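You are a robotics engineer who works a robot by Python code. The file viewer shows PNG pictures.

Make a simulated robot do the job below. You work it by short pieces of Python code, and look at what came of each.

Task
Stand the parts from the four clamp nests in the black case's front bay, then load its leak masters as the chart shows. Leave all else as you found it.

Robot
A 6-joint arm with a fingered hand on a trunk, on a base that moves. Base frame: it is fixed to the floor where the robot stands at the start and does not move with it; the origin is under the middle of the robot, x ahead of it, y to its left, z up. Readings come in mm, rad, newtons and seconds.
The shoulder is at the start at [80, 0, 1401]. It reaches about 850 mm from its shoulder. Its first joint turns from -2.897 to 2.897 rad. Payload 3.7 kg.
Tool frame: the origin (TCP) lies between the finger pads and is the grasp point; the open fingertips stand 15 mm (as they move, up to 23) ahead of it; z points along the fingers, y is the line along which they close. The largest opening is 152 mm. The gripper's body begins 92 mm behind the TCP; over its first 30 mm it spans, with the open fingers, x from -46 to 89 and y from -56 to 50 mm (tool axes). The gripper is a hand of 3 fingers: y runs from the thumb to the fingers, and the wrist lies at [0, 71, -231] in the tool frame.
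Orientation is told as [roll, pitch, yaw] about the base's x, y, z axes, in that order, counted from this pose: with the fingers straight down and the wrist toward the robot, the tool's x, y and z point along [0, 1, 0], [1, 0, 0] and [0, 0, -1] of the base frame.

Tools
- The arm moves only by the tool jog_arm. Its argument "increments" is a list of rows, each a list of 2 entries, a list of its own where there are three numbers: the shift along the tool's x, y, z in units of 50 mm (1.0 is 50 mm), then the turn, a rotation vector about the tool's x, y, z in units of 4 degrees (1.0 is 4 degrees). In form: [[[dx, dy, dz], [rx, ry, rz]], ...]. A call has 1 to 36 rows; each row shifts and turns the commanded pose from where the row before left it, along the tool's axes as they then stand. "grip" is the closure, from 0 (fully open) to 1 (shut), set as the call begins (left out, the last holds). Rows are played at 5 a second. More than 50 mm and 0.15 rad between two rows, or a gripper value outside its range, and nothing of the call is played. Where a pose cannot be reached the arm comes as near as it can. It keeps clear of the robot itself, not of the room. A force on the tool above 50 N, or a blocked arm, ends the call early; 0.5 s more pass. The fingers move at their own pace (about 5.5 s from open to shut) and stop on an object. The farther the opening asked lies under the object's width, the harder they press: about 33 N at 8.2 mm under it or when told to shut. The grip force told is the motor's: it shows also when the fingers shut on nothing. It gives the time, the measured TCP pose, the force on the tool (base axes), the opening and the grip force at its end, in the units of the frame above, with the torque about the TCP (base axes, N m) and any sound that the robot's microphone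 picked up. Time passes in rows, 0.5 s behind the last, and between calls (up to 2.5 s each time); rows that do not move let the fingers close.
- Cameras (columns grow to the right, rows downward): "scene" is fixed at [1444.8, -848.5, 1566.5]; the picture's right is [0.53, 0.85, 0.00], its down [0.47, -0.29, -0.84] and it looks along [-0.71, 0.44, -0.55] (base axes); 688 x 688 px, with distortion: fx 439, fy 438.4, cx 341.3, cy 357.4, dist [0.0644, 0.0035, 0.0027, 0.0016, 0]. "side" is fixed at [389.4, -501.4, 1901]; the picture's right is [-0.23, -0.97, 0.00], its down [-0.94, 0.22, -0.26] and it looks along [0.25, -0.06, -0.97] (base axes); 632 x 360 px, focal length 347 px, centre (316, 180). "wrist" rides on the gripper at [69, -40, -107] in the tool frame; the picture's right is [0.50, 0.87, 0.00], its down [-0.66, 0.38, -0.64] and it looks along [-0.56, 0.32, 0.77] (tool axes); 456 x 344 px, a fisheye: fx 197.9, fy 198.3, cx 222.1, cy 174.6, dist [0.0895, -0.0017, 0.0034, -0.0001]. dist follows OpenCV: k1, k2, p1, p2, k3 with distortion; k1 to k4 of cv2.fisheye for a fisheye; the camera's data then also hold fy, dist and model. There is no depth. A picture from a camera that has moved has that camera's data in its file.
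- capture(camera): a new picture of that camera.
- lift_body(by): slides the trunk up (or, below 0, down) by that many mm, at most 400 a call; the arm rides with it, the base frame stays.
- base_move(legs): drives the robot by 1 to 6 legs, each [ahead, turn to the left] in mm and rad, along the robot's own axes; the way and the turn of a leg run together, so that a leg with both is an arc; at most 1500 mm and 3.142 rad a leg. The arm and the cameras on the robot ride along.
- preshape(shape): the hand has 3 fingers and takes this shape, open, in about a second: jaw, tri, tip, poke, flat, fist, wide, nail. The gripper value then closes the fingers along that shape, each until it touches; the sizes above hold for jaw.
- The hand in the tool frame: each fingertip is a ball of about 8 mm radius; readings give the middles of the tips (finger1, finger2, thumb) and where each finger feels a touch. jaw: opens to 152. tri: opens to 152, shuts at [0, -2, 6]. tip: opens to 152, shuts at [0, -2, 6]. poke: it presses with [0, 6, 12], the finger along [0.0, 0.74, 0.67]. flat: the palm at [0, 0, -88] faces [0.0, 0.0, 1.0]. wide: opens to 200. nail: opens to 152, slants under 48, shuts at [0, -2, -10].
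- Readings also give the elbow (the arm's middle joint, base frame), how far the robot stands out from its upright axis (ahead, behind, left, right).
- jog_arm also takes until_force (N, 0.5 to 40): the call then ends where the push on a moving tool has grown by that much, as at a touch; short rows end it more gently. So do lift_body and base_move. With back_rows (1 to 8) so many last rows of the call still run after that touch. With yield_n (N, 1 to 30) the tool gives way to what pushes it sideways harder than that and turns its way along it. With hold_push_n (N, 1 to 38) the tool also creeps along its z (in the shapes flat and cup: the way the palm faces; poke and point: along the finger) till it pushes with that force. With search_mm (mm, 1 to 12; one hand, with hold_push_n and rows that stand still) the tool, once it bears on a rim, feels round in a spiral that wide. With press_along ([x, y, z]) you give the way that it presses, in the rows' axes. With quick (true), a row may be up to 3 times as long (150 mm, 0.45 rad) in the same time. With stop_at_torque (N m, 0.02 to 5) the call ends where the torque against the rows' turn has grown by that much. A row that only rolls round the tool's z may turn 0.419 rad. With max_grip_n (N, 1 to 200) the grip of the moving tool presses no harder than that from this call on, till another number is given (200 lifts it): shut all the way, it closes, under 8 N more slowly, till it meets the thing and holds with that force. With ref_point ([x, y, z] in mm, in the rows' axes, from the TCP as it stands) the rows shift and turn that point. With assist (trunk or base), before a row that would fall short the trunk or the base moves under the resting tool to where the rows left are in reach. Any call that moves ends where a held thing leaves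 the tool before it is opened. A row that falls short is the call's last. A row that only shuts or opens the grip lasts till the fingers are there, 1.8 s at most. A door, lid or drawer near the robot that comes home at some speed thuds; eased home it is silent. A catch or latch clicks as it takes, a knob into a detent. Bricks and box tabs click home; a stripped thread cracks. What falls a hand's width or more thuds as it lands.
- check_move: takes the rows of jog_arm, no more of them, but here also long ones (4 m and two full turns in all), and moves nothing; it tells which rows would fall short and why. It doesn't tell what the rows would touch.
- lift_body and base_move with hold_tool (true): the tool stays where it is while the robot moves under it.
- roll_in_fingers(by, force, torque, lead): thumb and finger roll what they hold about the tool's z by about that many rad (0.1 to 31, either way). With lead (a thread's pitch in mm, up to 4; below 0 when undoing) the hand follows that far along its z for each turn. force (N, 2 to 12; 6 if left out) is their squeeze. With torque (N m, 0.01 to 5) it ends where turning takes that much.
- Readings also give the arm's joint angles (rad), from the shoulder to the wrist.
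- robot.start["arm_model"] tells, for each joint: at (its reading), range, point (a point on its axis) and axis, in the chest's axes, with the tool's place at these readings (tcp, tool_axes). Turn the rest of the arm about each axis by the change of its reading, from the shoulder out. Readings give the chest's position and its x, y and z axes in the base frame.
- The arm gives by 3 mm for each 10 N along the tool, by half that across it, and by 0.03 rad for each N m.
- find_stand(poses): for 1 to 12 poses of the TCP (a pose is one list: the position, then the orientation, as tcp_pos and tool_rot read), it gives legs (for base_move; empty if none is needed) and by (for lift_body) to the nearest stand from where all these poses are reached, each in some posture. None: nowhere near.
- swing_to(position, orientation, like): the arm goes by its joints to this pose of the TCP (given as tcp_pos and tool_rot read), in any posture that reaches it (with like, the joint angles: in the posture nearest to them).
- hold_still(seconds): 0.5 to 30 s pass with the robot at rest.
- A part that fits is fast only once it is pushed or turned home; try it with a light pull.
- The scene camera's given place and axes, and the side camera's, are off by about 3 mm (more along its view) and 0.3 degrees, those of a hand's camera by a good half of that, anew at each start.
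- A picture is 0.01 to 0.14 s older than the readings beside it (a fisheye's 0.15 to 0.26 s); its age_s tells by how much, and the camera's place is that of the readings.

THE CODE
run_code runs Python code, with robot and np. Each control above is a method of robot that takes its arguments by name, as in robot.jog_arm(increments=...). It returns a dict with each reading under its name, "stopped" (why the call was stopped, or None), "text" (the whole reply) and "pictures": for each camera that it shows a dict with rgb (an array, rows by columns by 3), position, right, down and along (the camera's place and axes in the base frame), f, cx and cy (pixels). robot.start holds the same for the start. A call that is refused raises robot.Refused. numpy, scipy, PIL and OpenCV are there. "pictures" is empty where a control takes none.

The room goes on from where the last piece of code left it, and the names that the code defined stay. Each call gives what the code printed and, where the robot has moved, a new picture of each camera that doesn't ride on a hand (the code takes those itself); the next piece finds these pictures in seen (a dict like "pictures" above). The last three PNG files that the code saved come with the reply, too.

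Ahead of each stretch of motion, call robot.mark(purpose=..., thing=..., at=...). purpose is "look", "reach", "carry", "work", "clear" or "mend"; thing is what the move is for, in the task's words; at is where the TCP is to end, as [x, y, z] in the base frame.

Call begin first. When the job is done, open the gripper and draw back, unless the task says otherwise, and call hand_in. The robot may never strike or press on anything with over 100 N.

Request:
begin()

```text
The code runs in /workdir/runs/start0.
time: 0.0
tcp_pos: [317.3, -508.6, 1076.3]
tool_rot: [-0.001, 0.0, 0.0]
force: [0.5, 0.3, 0.1]
wrist_torque: [-0.02, -0.01, 0.01]
width: 152.0
finger_force: 0.0
shape: jaw
fingertips: [[73.0, 42.2, 5.7], [-73.0, 41.7, 6.5], [0.3, -83.4, 5.9]]
joint angles: [1.025, 1.199, 0.0, 0.494, -0.653, -2.011, -1.215]
elbow: [252.4, -283.7, 1311.2]
trunk travel left (down, up): [-762.0, 78.0]
robot x, y, heading: [2.2, 2.0, 0.001]
stands out: [448.0, 268.0, 304.0, 594.0]
chest position: [1.2, -1.5, 1400.8]
chest axes: [[1.0, 0.0, 0.0], [0.0, 1.0, 0.0002], [0.0, -0.0002, 1.0]]
at 0 s; pictures: scene, side
```

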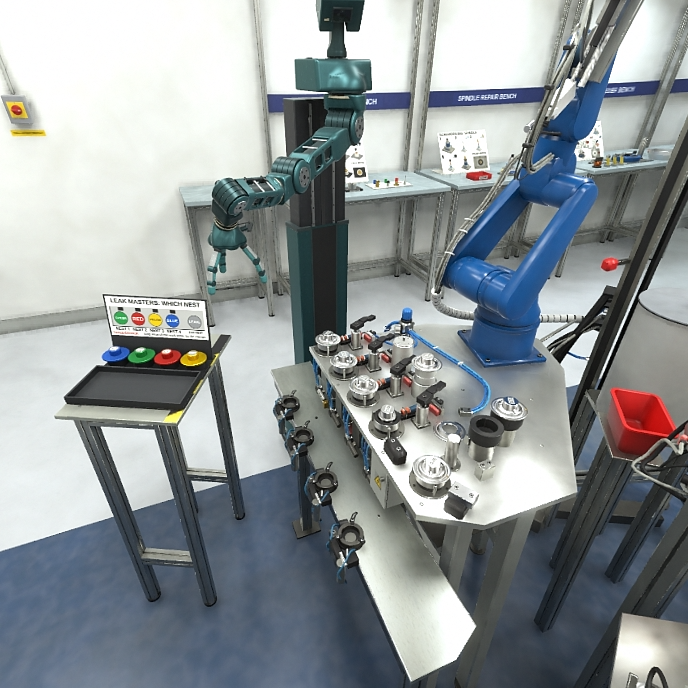

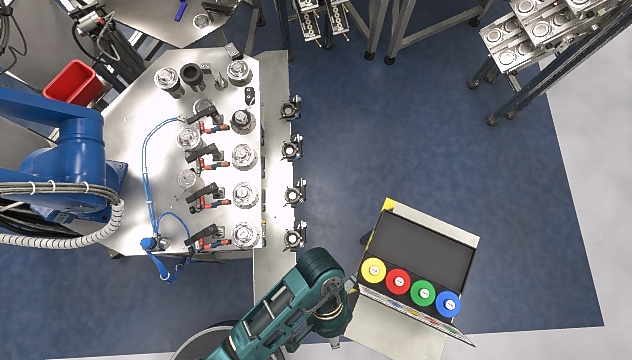

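```python
from PIL import Image
import cv2, json
print(robot.start.keys())
print(robot.start['arm_model'])
P=robot.start['pictures']
for k,v in P.items():
    print(k,{a:(b if a!='rgb' else b.shape) for a,b in v.items()})
def crop(p,box,s,name):
    im=Image.fromarray(p['rgb'] if isinstance(p,dict) else p).crop(box)
    im=im.resize((int(im.width*s),int(im.height*s)),Image.LANCZOS); im.save(name)
crop(P['scene'],(50,280,240,430),6,'a.png')
crop(P['scene'],(270,290,540,540),4.5,'b.png')
crop(P['side'],(130,40,320,270),5,'c.png')
```

```text
dict_keys(['stopped', 'text', 'time', 'tcp_pos', 'tool_rot', 'force', 'wrist_torque', 'width', 'finger_force', 'shape', 'fingertips', 'joint angles', 'elbow', 'trunk travel left (down, up)', 'robot x, y, heading', 'stands out', 'chest position', 'chest axes', 'pictures', 'arm_model'])
{'at': [1.02451, 1.19956, 0.0, 0.49428, -0.65206, -2.0101, -1.21388], 'range': [[-2.86234, 2.86234], [-1.15192, 2.16421], [0.0, 0.0], [0.03491, 2.56563], [-2.86234, 2.86234], [-2.00713, 0.95993], [-3.00197, 3.00197]], 'point': [[80.0, 0.3, 98.3], [80.0, 0.3, 0.1], [129.6, -81.3, -37.1], [251.8, -282.4, -91.1], [297.2, -357.1, -115.6], [389.0, -508.0, -93.7], [344.0, -508.0, -147.3]], 'axis': [[0.0, -0.0002, -1.0], [-0.8545, -0.5195, 0.0001], [0.0, 0.0, 0.0], [-0.8545, -0.5195, 0.0001], [0.5156, -0.848, 0.1227], [-0.7178, -0.3492, 0.6023], [-0.6427, -0.0002, -0.7661]], 'slides': [False, False, False, False, False, False, False], 'tcp': [318.3, -508.0, -324.3], 'tool_axes': [[0.0, 1.0, -0.0002], [1.0, 0.0, 0.0001], [0.0001, -0.0002, -1.0]]}
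scene {'position': array([1444.8, -848.5, 1566.5]), 'right': array([0.5252, 0.851 , 0.    ]), 'down': array([ 0.4664, -0.2878, -0.8364]), 'along': array([-0.7118,  0.4393, -0.5481]), 'f': 439.0, 'cx': 341.3, 'cy': 357.4, 'fy': 438.4, 'dist': array([0.0644, 0.0035, 0.0027, 0.0016, 0.    ]), 'model': 'radial', 'age_s': 0.09, 'rgb': (688, 688, 3)}
wrist {'position': array([ 277.5, -439.3, 1183.1]), 'right': array([8.66e-01, 5.00e-01, 1.00e-04]), 'down': array([ 0.3824, -0.6624,  0.6441]), 'along': array([ 0.3222, -0.5578, -0.765 ]), 'f': 197.9, 'cx': 222.1, 'cy': 174.6, 'fy': 198.3, 'dist': array([ 0.0895, -0.0017,  0.0034, -0.0001]), 'model': 'fisheye', 'age_s': 0.235, 'rgb': (344, 456, 3)}
side {'position': array([ 389.4, -501.4, 1901. ]), 'right': array([-0.2273, -0.9738,  0.    ]), 'down': array([-0.9406,  0.2196, -0.259 ]), 'along': array([ 0.2522, -0.0589, -0.9659]), 'f': 347.0, 'cx': 316.0, 'cy': 180.0, 'age_s': 0.09, 'rgb': (360, 632, 3)}
at 0 s; pictures: a.png, b.png, c.png
```

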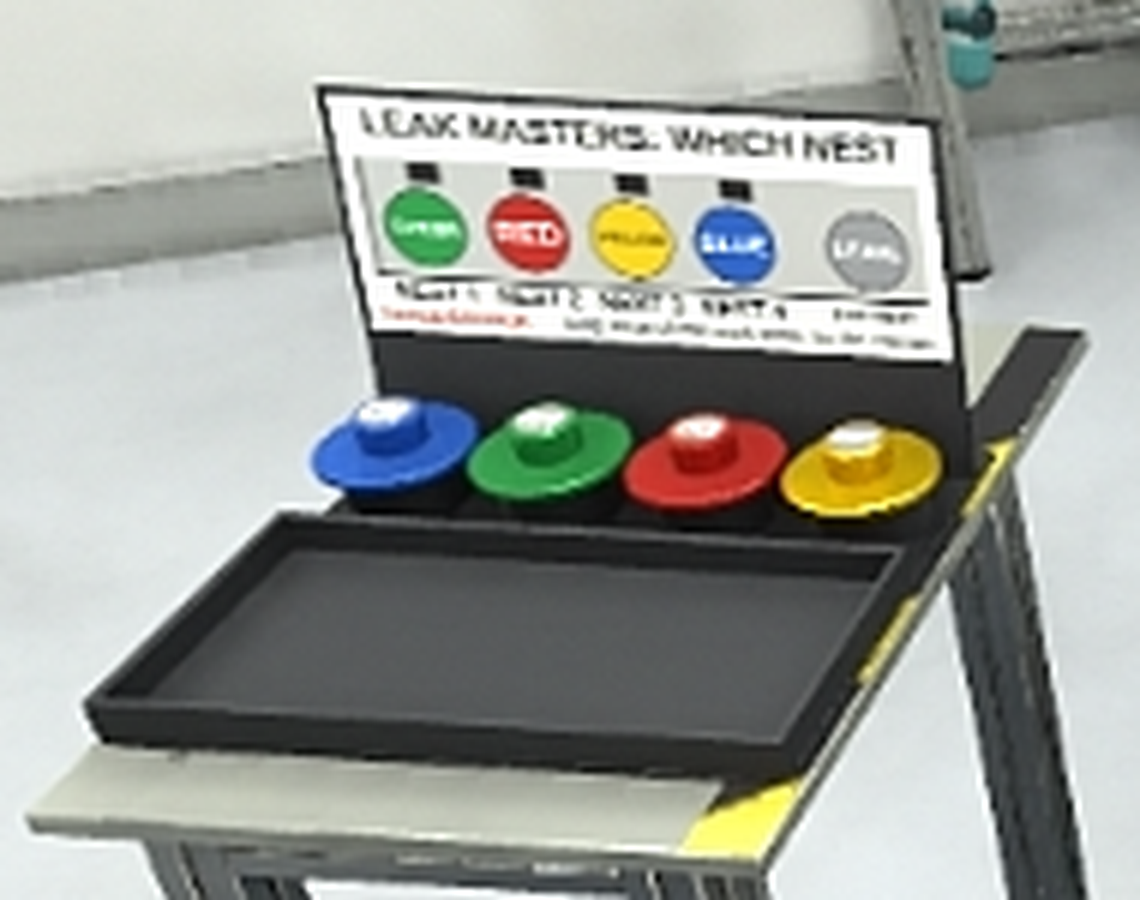

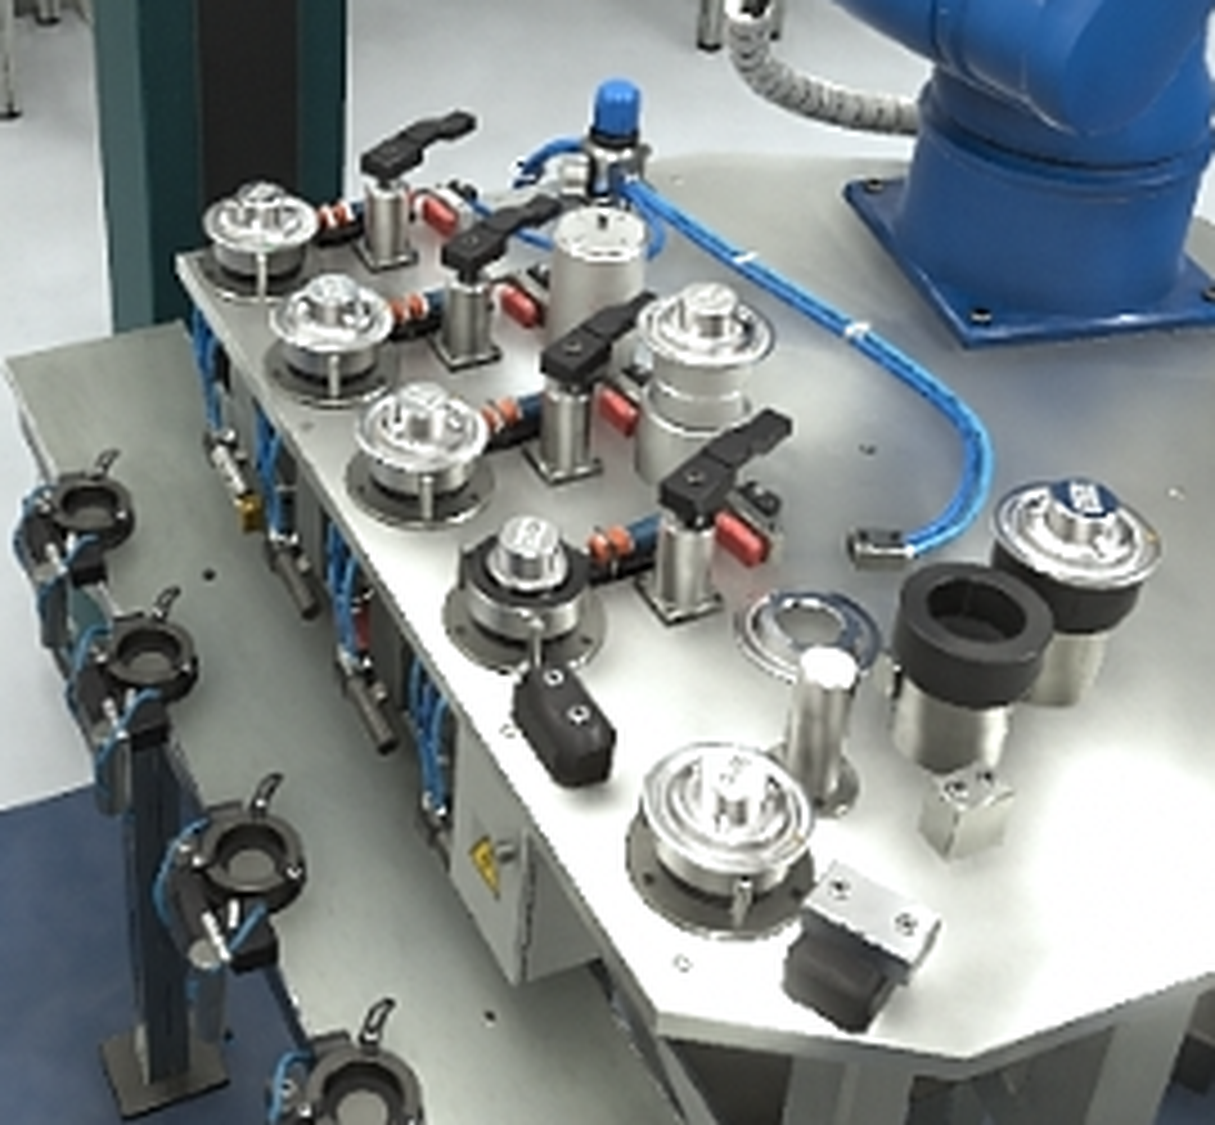

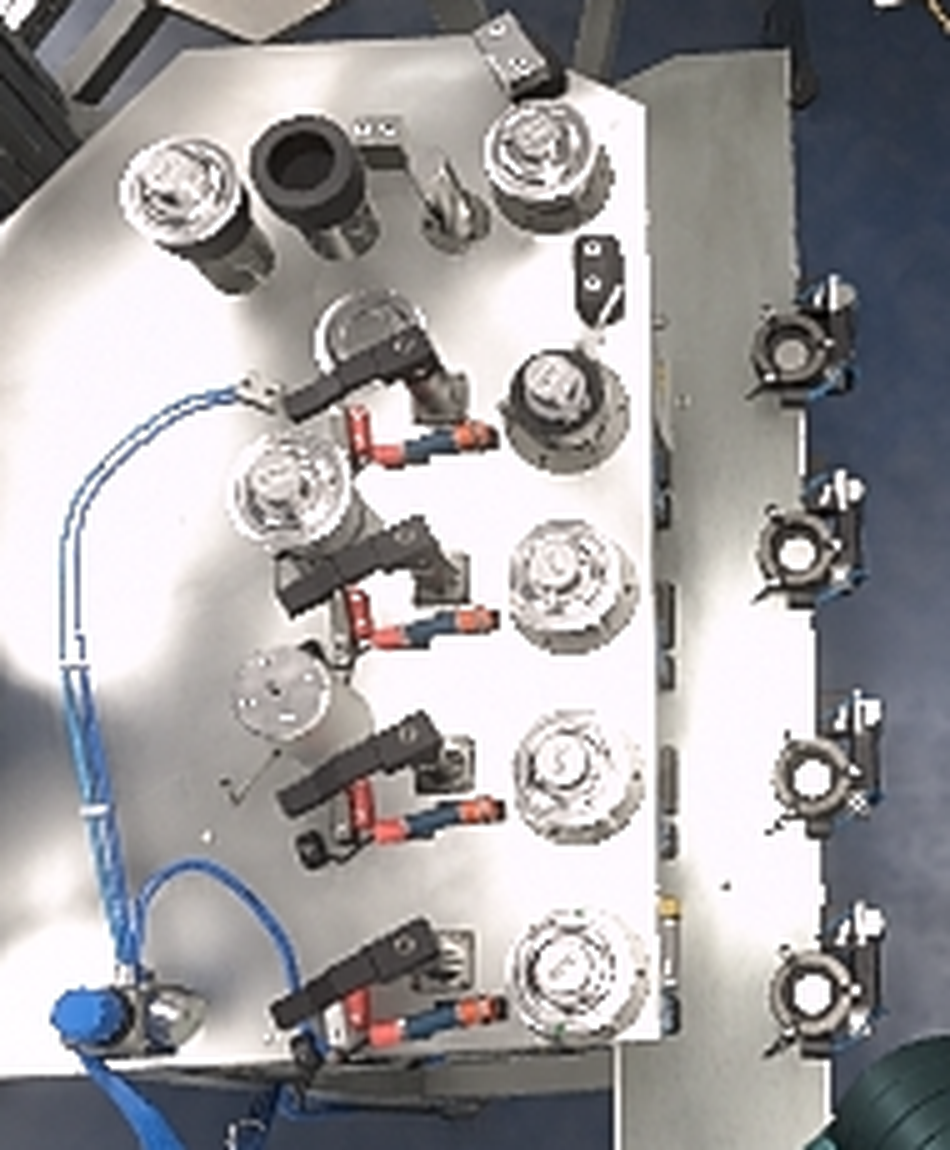

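```python
def stack(cam,n=8):
    L=[robot.capture(camera=cam)['pictures'][cam] for i in range(n)]
    p=dict(L[0]); p['rgb']=np.clip(np.mean([l['rgb'].astype(float) for l in L],0)+.5,0,255).astype(np.uint8); return p
S0=stack('scene'); D0=stack('side'); W0=stack('wrist')
crop(S0,(98,288,214,346),12,'a.png')
crop(D0,(340,185,500,360),6,'b.png')
crop(W0,(0,0,456,344),3,'c.png')
```

```text
at 0 s; pictures: a.png, b.png, c.png
```

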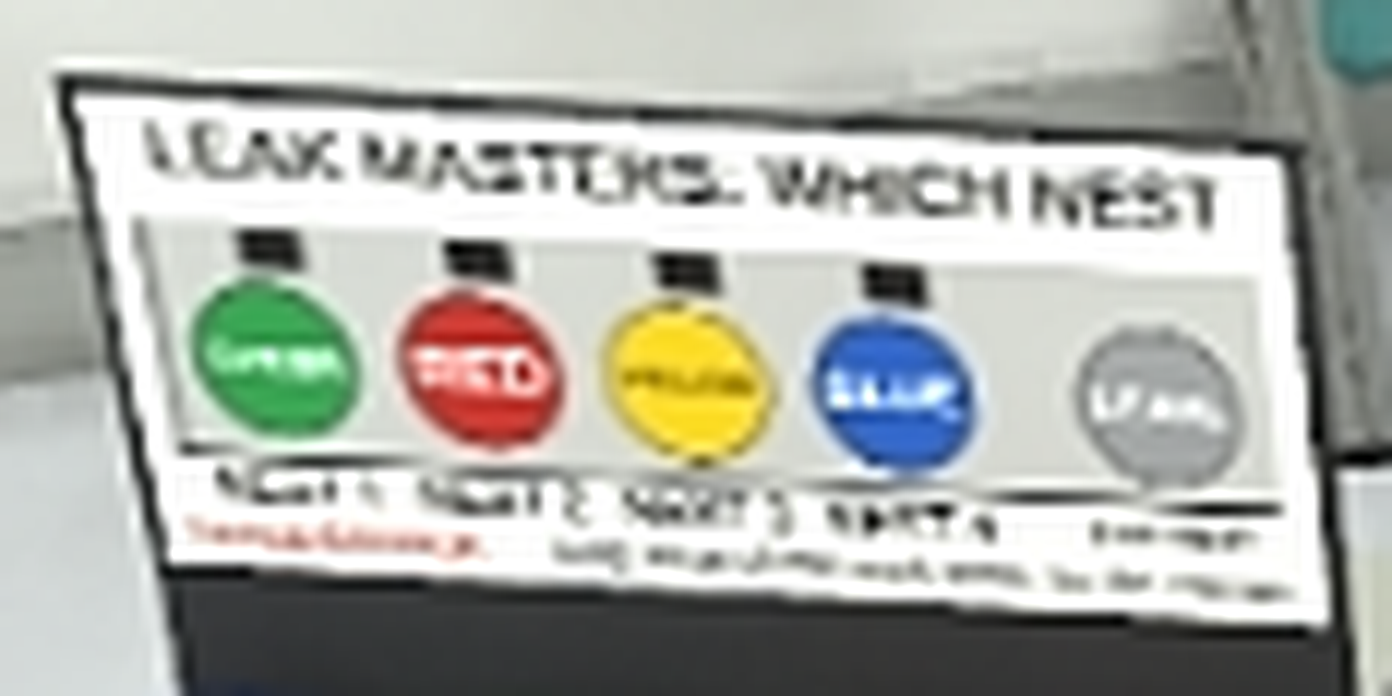

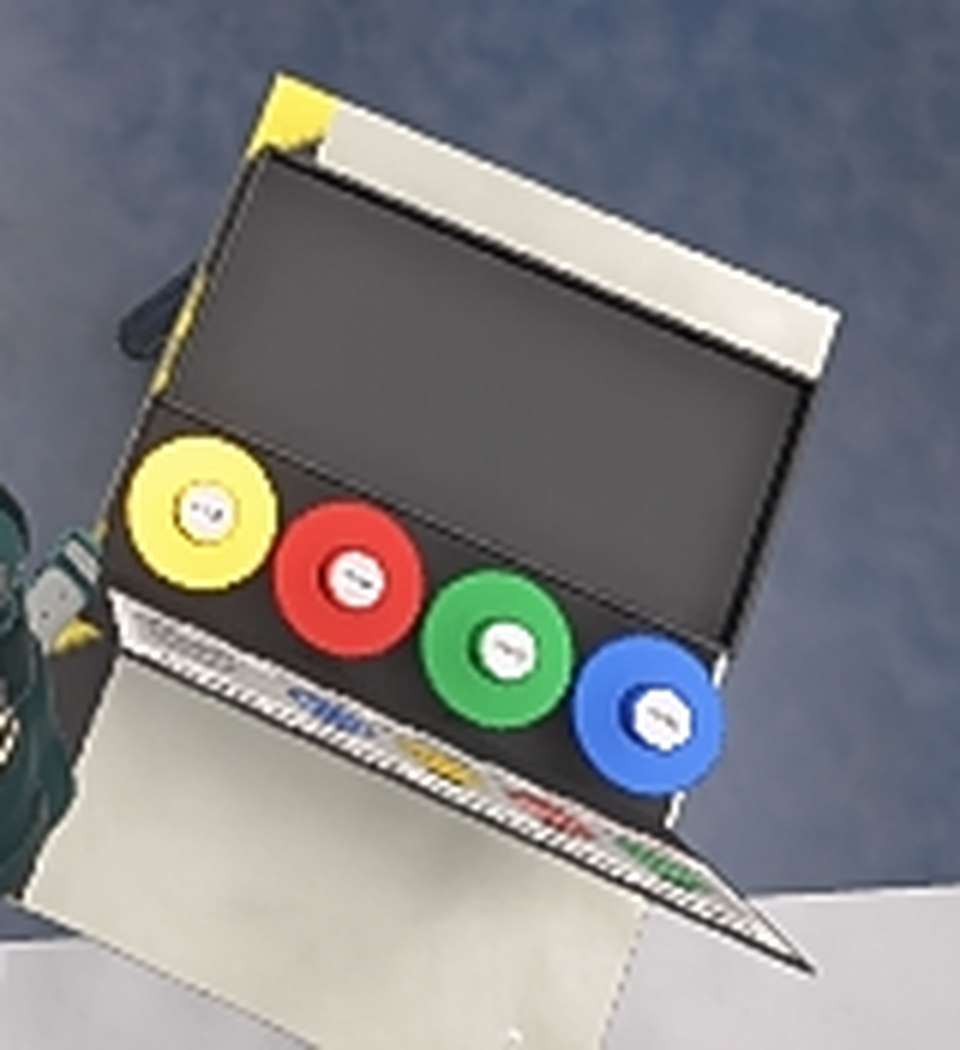

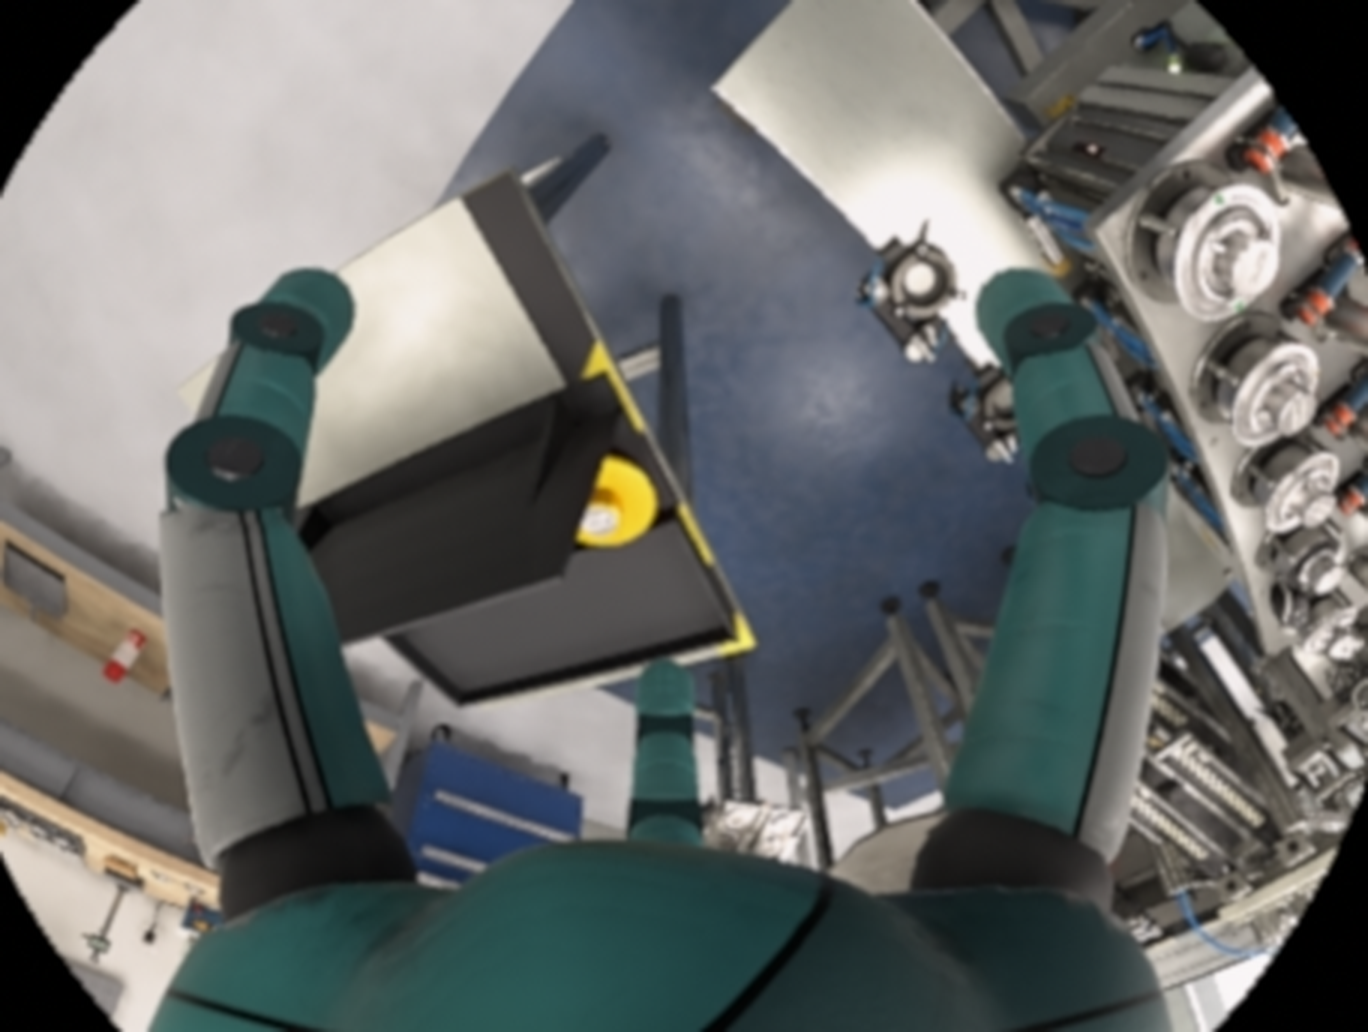

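```python
from scipy.spatial.transform import Rotation as Rot
from scipy.optimize import least_squares
from PIL import ImageDraw
np.set_printoptions(precision=3,suppress=True)
def camR(p):
    R=np.array([p['right'],p['down'],p['along']],float); u,s,vt=np.linalg.svd(R); return u@vt
def proj(p,X):
    X=np.atleast_2d(X).astype(float); c=(X-np.array(p['position']))@camR(p).T
    fx=p['f'];fy=p.get('fy',fx); m=p.get('model')
    if m=='fisheye':
        r=np.hypot(c[:,0],c[:,1]); th=np.arctan2(r,c[:,2]); k=p['dist']
        td=th*(1+k[0]*th**2+k[1]*th**4+k[2]*th**6+k[3]*th**8); x=c[:,0]/r*td; y=c[:,1]/r*td
    else:
        x=c[:,0]/c[:,2]; y=c[:,1]/c[:,2]
        if m=='radial':
            k1,k2,p1,p2,k3=p['dist']; r2=x*x+y*y; g=1+k1*r2+k2*r2**2+k3*r2**3
            x,y=x*g+2*p1*x*y+p2*(r2+2*x*x), y*g+p1*(r2+2*y*y)+2*p2*x*y
    return np.c_[fx*x+p['cx'],fy*y+p['cy']]
def ray(p,uv):
    fx=p['f'];fy=p.get('fy',fx); m=p.get('model')
    K=np.array([[fx,0,p['cx']],[0,fy,p['cy']],[0,0,1.]])
    if m=='fisheye':
        x=(uv[0]-p['cx'])/fx;y=(uv[1]-p['cy'])/fy; td=np.hypot(x,y);k=p['dist']
        T=np.linspace(0,1.6,3000); th=np.interp(td,T*(1+k[0]*T**2+k[1]*T**4+k[2]*T**6+k[3]*T**8),T)
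        d=np.array([x/td*np.sin(th),y/td*np.sin(th),np.cos(th)])
    else:
        q=cv2.undistortPoints(np.array([[uv]],float),K,np.array(p.get('dist',np.zeros(5)),float))[0,0]; d=np.array([q[0],q[1],1]); d/=np.linalg.norm(d)
    return camR(p).T@d
def onz(p,uv,z):
    d=ray(p,uv); o=np.array(p['position']); return o+d*(z-o[2])/d[2]
def tri(*obs):
    A=np.zeros((3,3));b=np.zeros(3)
    for p,uv in obs:
        d=ray(p,uv);M=np.eye(3)-np.outer(d,d);A+=M;b+=M@np.array(p['position'])
    X=np.linalg.solve(A,b); return X,[ (proj(p,X)[0]-uv).round(2) for p,uv in obs]
def view(p,box,s,name=None,curves=(),grid=0,pts=()):
    im=Image.fromarray(p['rgb']).crop(box); im=im.resize((int(im.width*s),int(im.height*s)),Image.BICUBIC); d=ImageDraw.Draw(im)
    f=lambda uv:((uv[0]+.5-box[0])*s,(uv[1]+.5-box[1])*s)
    if grid:
        for u in range((box[0]//grid+1)*grid,box[2],grid):
            x=f((u,0))[0]; d.line([(x,0),(x,8)],fill='cyan'); d.text((x+2,8),str(u),fill='magenta')
            for v in range((box[1]//grid+1)*grid,box[3],grid):
                y=f((0,v))[1]; d.ellipse([x-1,y-1,x+1,y+1],fill='cyan')
        for v in range((box[1]//grid+1)*grid,box[3],grid):
            y=f((0,v))[1]; d.text((2,y-5),str(v),fill='magenta')
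    for c in curves:
        col='lime'
        if isinstance(c,tuple): c,col=c
        d.line([f(u) for u in proj(p,c)],fill=col,width=1)
    for q in pts:
        x,y=f(q); d.ellipse([x-2,y-2,x+2,y+2],fill='red')
    if name: im.save(name)
    return im
def circ(c,r,n=60):
    t=np.linspace(0,2*np.pi,n); return np.c_[c[0]+r*np.cos(t),c[1]+r*np.sin(t),np.full(n,c[2])]
def sheet(ims,cols,name):
    w=max(i.width for i in ims);h=max(i.height for i in ims);rows=(len(ims)+cols-1)//cols
    o=Image.new('RGB',(w*cols,h*rows))
    for k,i in enumerate(ims): o.paste(i,((k%cols)*w,(k//cols)*h))
    o.save(name)
sa=lambda x,y:np.array([50+x/6-.5,280+y/6-.5]); sb=lambda x,y:np.array([270+x/4.5-.5,290+y/4.5-.5])
da=lambda x,y:np.array([340+x/6-.5,185+y/6-.5]); db=lambda x,y:np.array([130+x/5-.5,40+y/5-.5])
for n,a,b in [('blue',(387,411),(660,719)),('green',(543,418),(508,650)),('red',(699,428),(356,579)),('yel',(857,435),(206,512)),
  ('blueflange',(395,447),(648,714)),('greenfl',(551,454),(497,648)),('redfl',(706,461),(349,579)),('yelfl',(861,469),(201,512)),
  ('bay fl',(85,705),(818,380)),('bay fr',(792,750),(262,147)),('bay br',(905,548),(155,400)),('bay bl',(280,512),(730,655)),('lid l',(315,85),(818,973)),('lid r',(942,120),(118,655)),('table fr',(765,860),(279,72)),('table fl',(27,818),(841,315))]:
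    print(n,*tri((S0,sa(*a)),(D0,da(*b))))
for n,a,b in [('p1',(262,193),(563,970)),('p2',(333,288),(560,762)),('p3',(423,398),(555,567)),('p4',(527,537),(548,381)),('p5',(730,770),(535,133)),('cl1',(388,155),(405,944)),('cl4',(695,478),(403,346)),('cl3',(572,346),(405,537)),('tablecorner',(178,258),(660,1037)),('tc2',(660,1015),(645,103)),('reg',(617,88),(78,1018)),('cyl',(602,222),(275,690)),('p6',(712,298),(278,487))]:
    print(n,*tri((S0,sb(*a)),(D0,db(*b))))
```

```text
blue [ 228.591 -833.383  914.966] [array([0.59, 0.06]), array([0.56, 0.  ])]
green [ 272.295 -775.568  915.442] [array([0.41, 0.03]), array([0.38, 0.  ])]
red [ 317.327 -717.79   914.987] [array([0.41, 0.01]), array([0.39, 0.01])]
yel [ 361.322 -659.053  915.317] [array([ 0.33, -0.01]), array([0.31, 0.01])]
blueflange [ 228.807 -835.056  895.956] [array([0.56, 0.05]), array([0.53, 0.  ])]
greenfl [ 271.917 -776.503  895.827] [array([0.46, 0.03]), array([0.44, 0.01])]
redfl [ 316.77  -718.486  896.858] [array([0.36, 0.01]), array([0.34, 0.01])]
yelfl [ 361.222 -660.109  897.031] [array([ 0.49, -0.01]), array([0.46, 0.02])]
bay fl [ 352.561 -968.917  884.015] [array([1.27, 0.11]), array([ 0.97, -0.07])]
bay fr [ 523.649 -738.763  877.871] [array([ 0.03, -0.  ]), array([ 0.03, -0.  ])]
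bay br [ 415.514 -656.516  883.66 ] [array([ 1.24, -0.06]), array([1.1 , 0.04])]
bay bl [ 242.842 -885.334  885.558] [array([1.16, 0.11]), array([ 1.03, -0.01])]
lid l [ 149.959 -818.134 1043.675] [array([0.26, 0.05]), array([0.29, 0.01])]
lid r [ 320.812 -588.593 1039.626] [array([-0.57,  0.  ]), array([-0.63, -0.04])]
table fr [ 561.569 -762.569  858.674] [array([ 0.1, -0. ]), array([ 0.07, -0.  ])]
table fl [  379.498 -1000.218   858.466] [array([0.18, 0.01]), array([ 0.13, -0.01])]
p1 [ 534.64  -331.019  963.062] [array([-0.12,  0.03]), array([-0.13, -0.02])]
p2 [ 648.007 -349.836  962.574] [array([ 0.11, -0.03]), array([0.11, 0.02])]
p3 [ 761.976 -366.278  962.1  ] [array([-0.11,  0.03]), array([-0.09, -0.02])]
p4 [ 877.907 -383.376  959.322] [array([ 0.6, -0.2]), array([0.45, 0.13])]
p5 [1042.01  -403.945  962.502] [array([ 0.42, -0.15]), array([0.26, 0.1 ])]
cl1 [ 563.552 -256.853  982.097] [array([ 0.37, -0.13]), array([0.41, 0.09])]
cl4 [ 906.569 -308.039  983.086] [array([ 0.46, -0.18]), array([0.36, 0.13])]
cl3 [ 789.464 -291.241  984.351] [array([ 0.19, -0.07]), array([0.17, 0.05])]
tablecorner [ 493.451 -368.516  907.03 ] [array([ 0.21, -0.05]), array([0.22, 0.03])]
tc2 [1086.949 -472.013  906.002] [array([ 0.51, -0.16]), array([0.28, 0.09])]
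reg [565.101 -82.412 981.025] [array([-0.2 ,  0.09]), array([-0.25, -0.06])]
cyl [ 713.135 -212.164  996.078] [array([ 0.16, -0.07]), array([0.17, 0.05])]
p6 [ 823.399 -232.211 1011.927] [array([-0.62,  0.27]), array([-0.57, -0.2 ])]
at 0 s; pictures: none, as the robot has not moved
```

```python
tops=np.array([[534.6,-331,963],[648,-349.8,962.6],[762,-366.3,962],[877.9,-383.4,960],[1042,-404,962.5]])
ims=[]
for p in (S0,D0):
    for t in tops[:4]:
        u=proj(p,t-[0,0,20])[0].round().astype(int)
        ims.append(view(p,(u[0]-22,u[1]-22,u[0]+22,u[1]+22),11,grid=10))
sheet(ims[:4],2,'a.png');sheet(ims[4:],2,'b.png')
view(W0,(350,30,456,230),7,'c.png',grid=10)
```

```text
at 0 s; pictures: a.png, b.png, c.png
```

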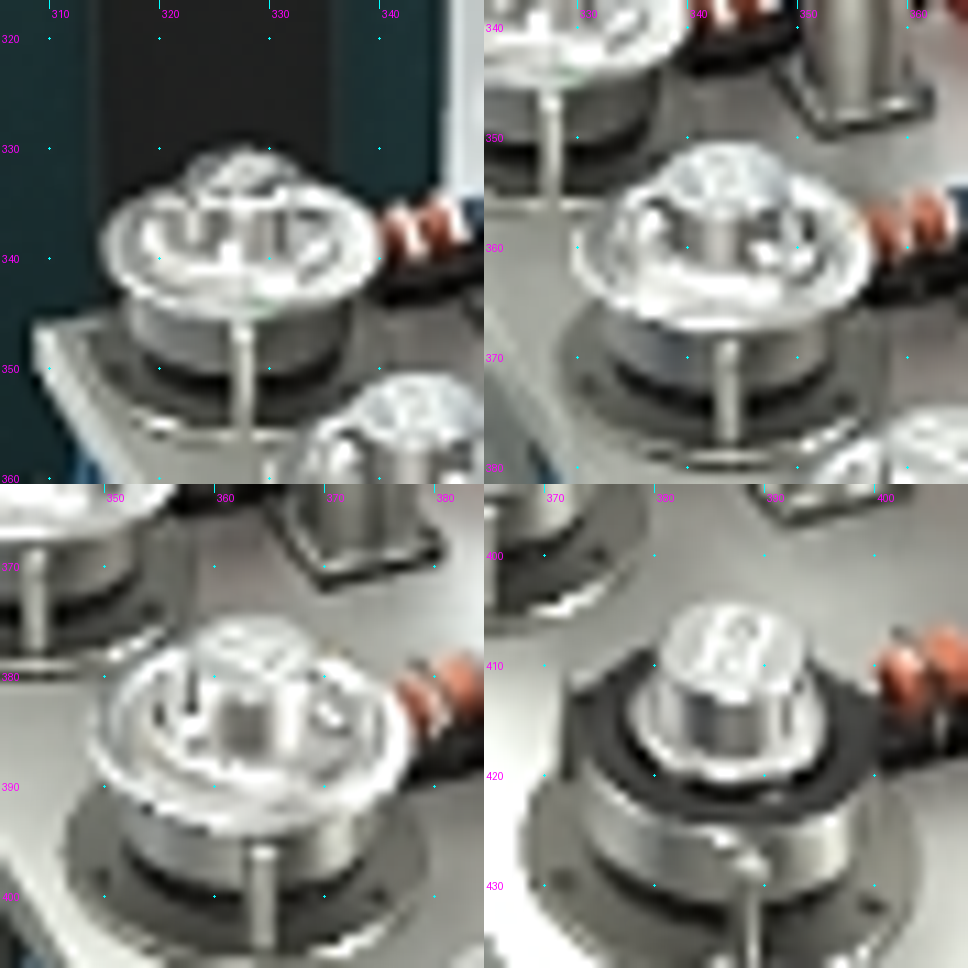

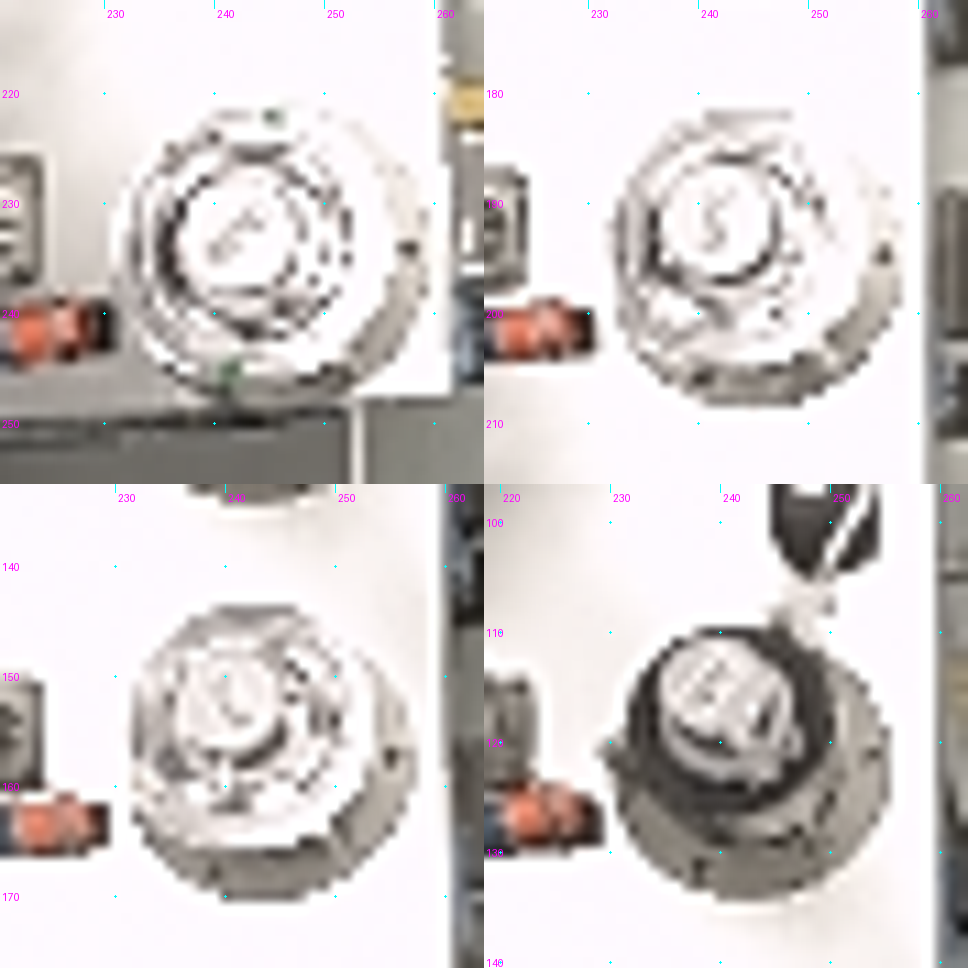

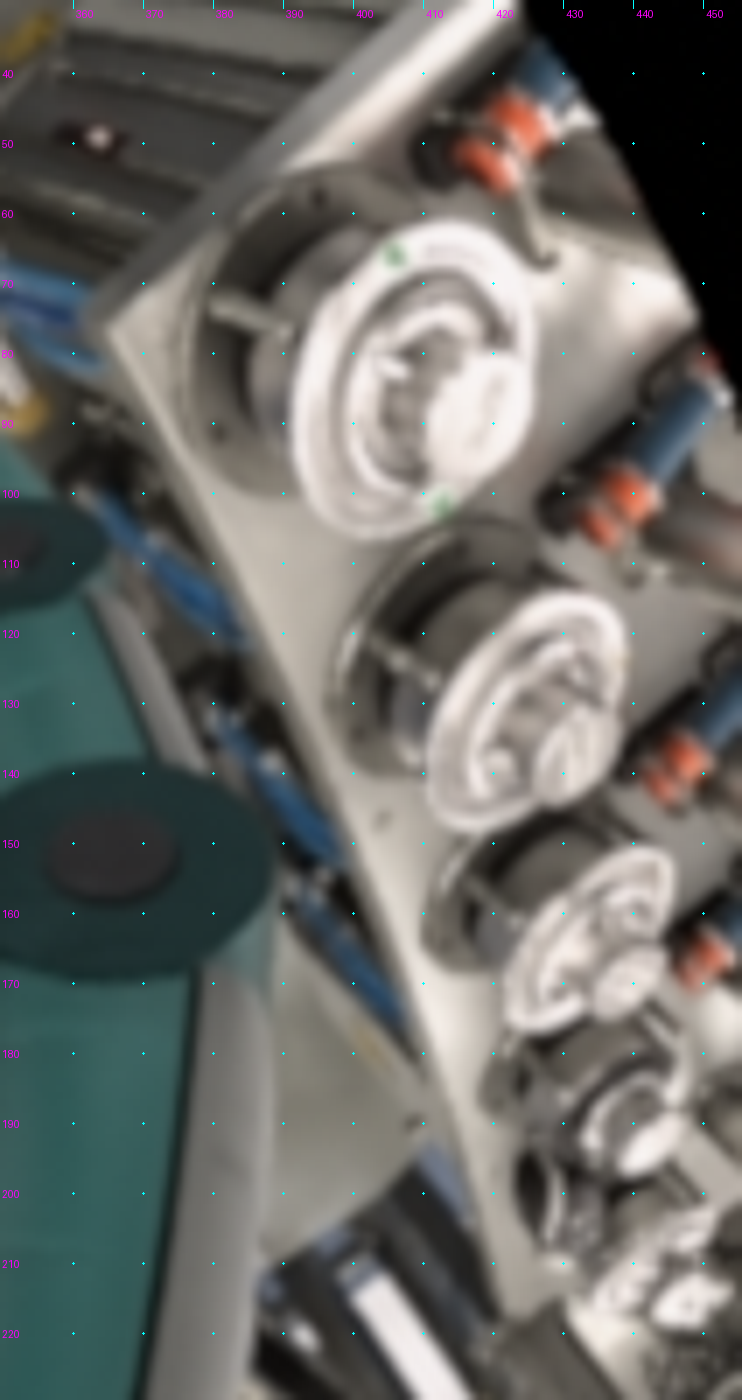

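```python
ims=[]
for p in (S0,D0):
    for k,t in enumerate(tops[:4]):
        u=proj(p,t-[0,0,20])[0].round().astype(int)
        t=np.r_[t[:2],962]
        cs=[circ(t,14),(circ(t-[0,0,17],33 if k<3 else 18),'red'),(circ(t-[0,0,53],40),'yellow')]
        if k==3: cs.append((circ(t-[0,0,20],29),'cyan'))
        ims.append(view(p,(u[0]-22,u[1]-22,u[0]+22,u[1]+22),11,curves=cs))
sheet(ims[:4],2,'a.png');sheet(ims[4:],2,'b.png')
M={'blue':[228.6,-834,915],'green':[272.3,-776,915],'red':[317,-718,915],'yellow':[361.3,-659.5,915]}
M={k:np.array(v) for k,v in M.items()}
cs=[]
for t in M.values(): cs+=[circ(t,14),(circ(t-[0,0,17],35),'white')]
sheet([view(S0,(96,338,216,378),11,curves=cs),view(D0,(352,250,472,325),11,curves=cs)],1,'c.png')
```

```text
at 0 s; pictures: a.png, b.png, c.png
```

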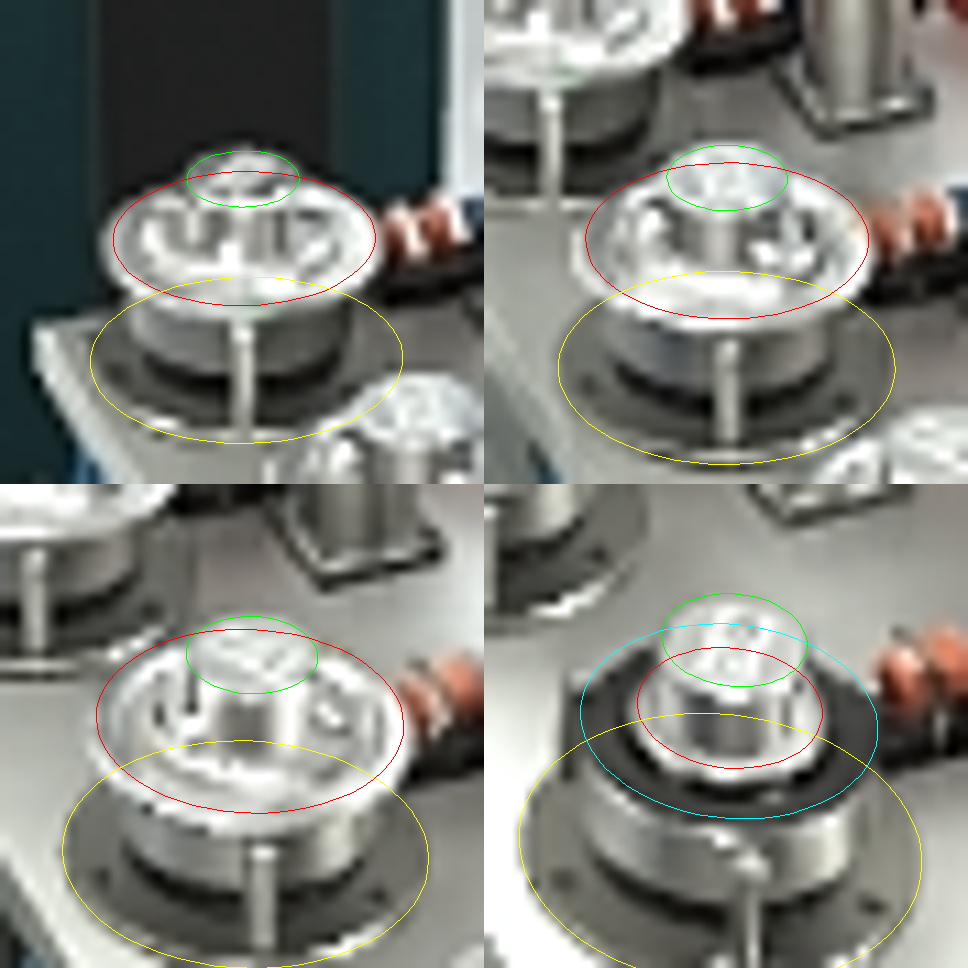

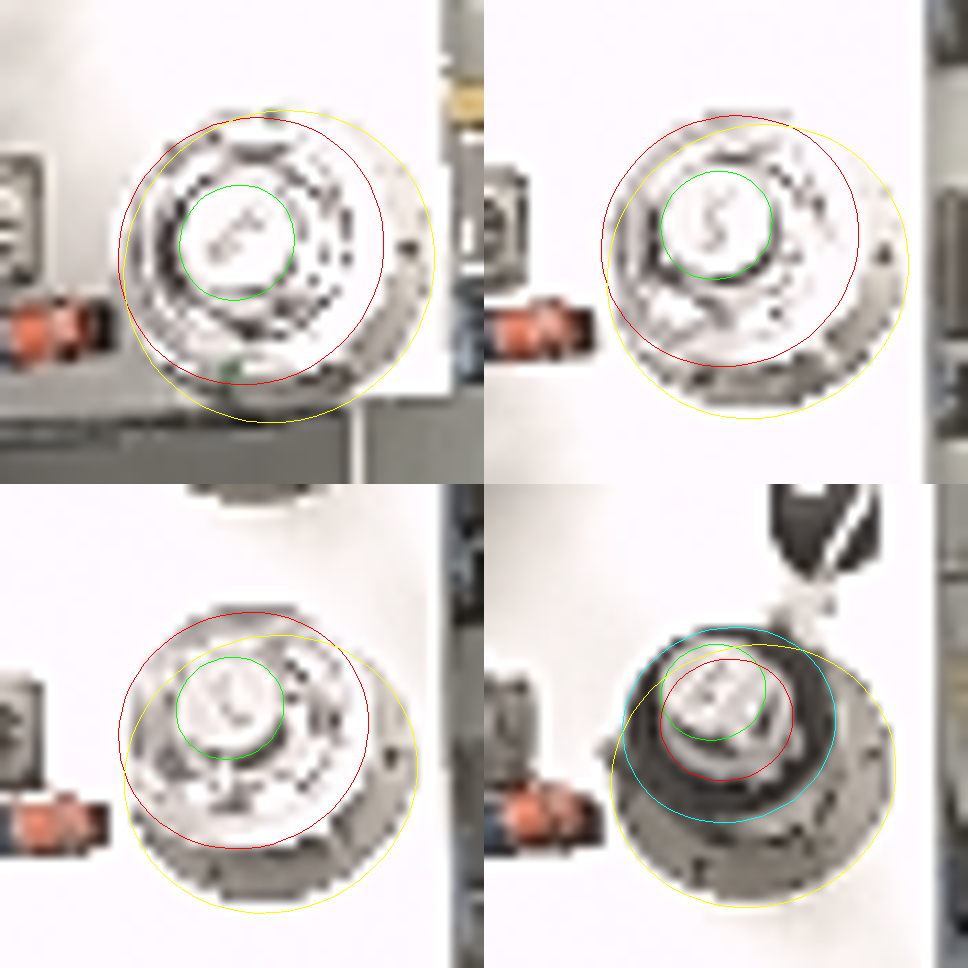

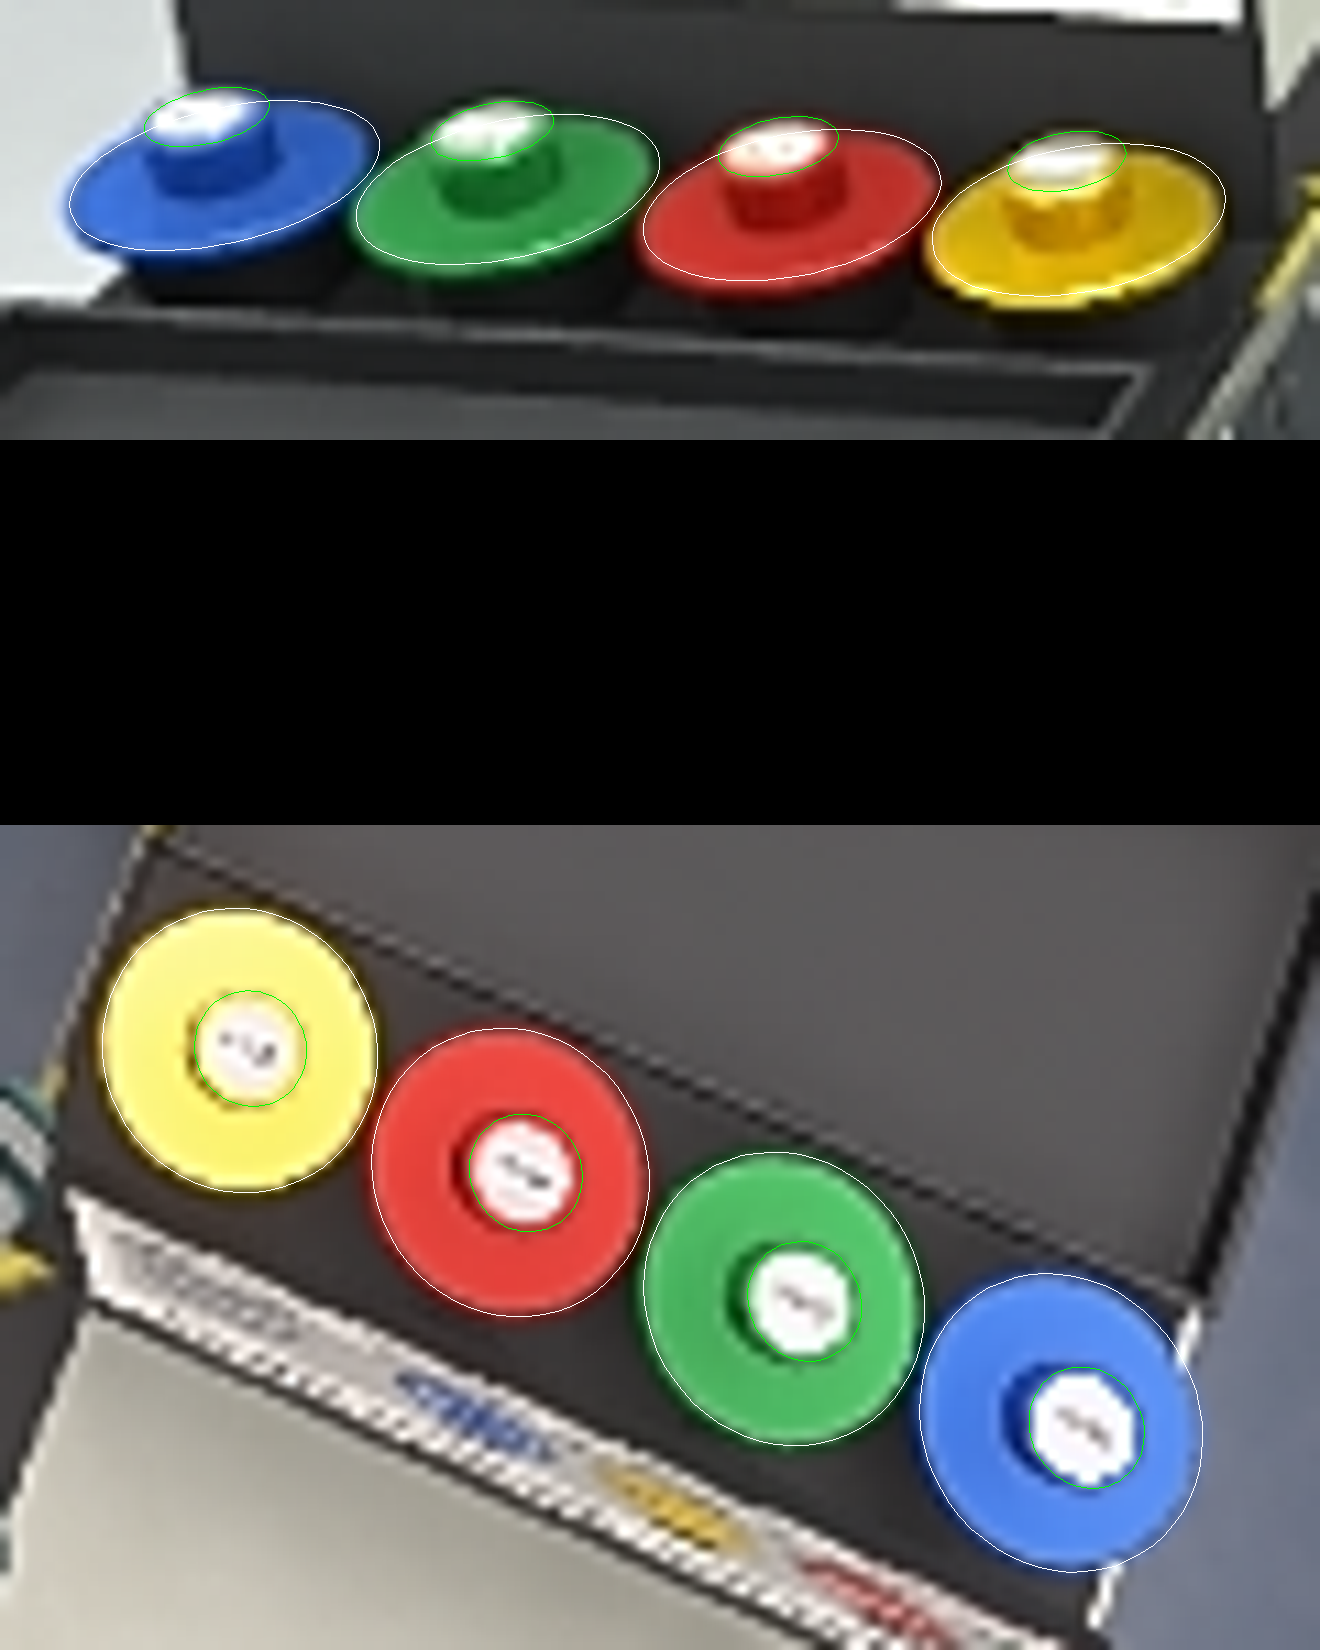

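```python
view(S0,(160,0,460,340),3.5,'a.png',grid=20)
view(S0,(40,320,500,688),3,'b.png',grid=20)
view(D0,(60,160,500,360),3.2,'c.png',grid=20)
```

```text
at 0 s; pictures: a.png, b.png, c.png
```

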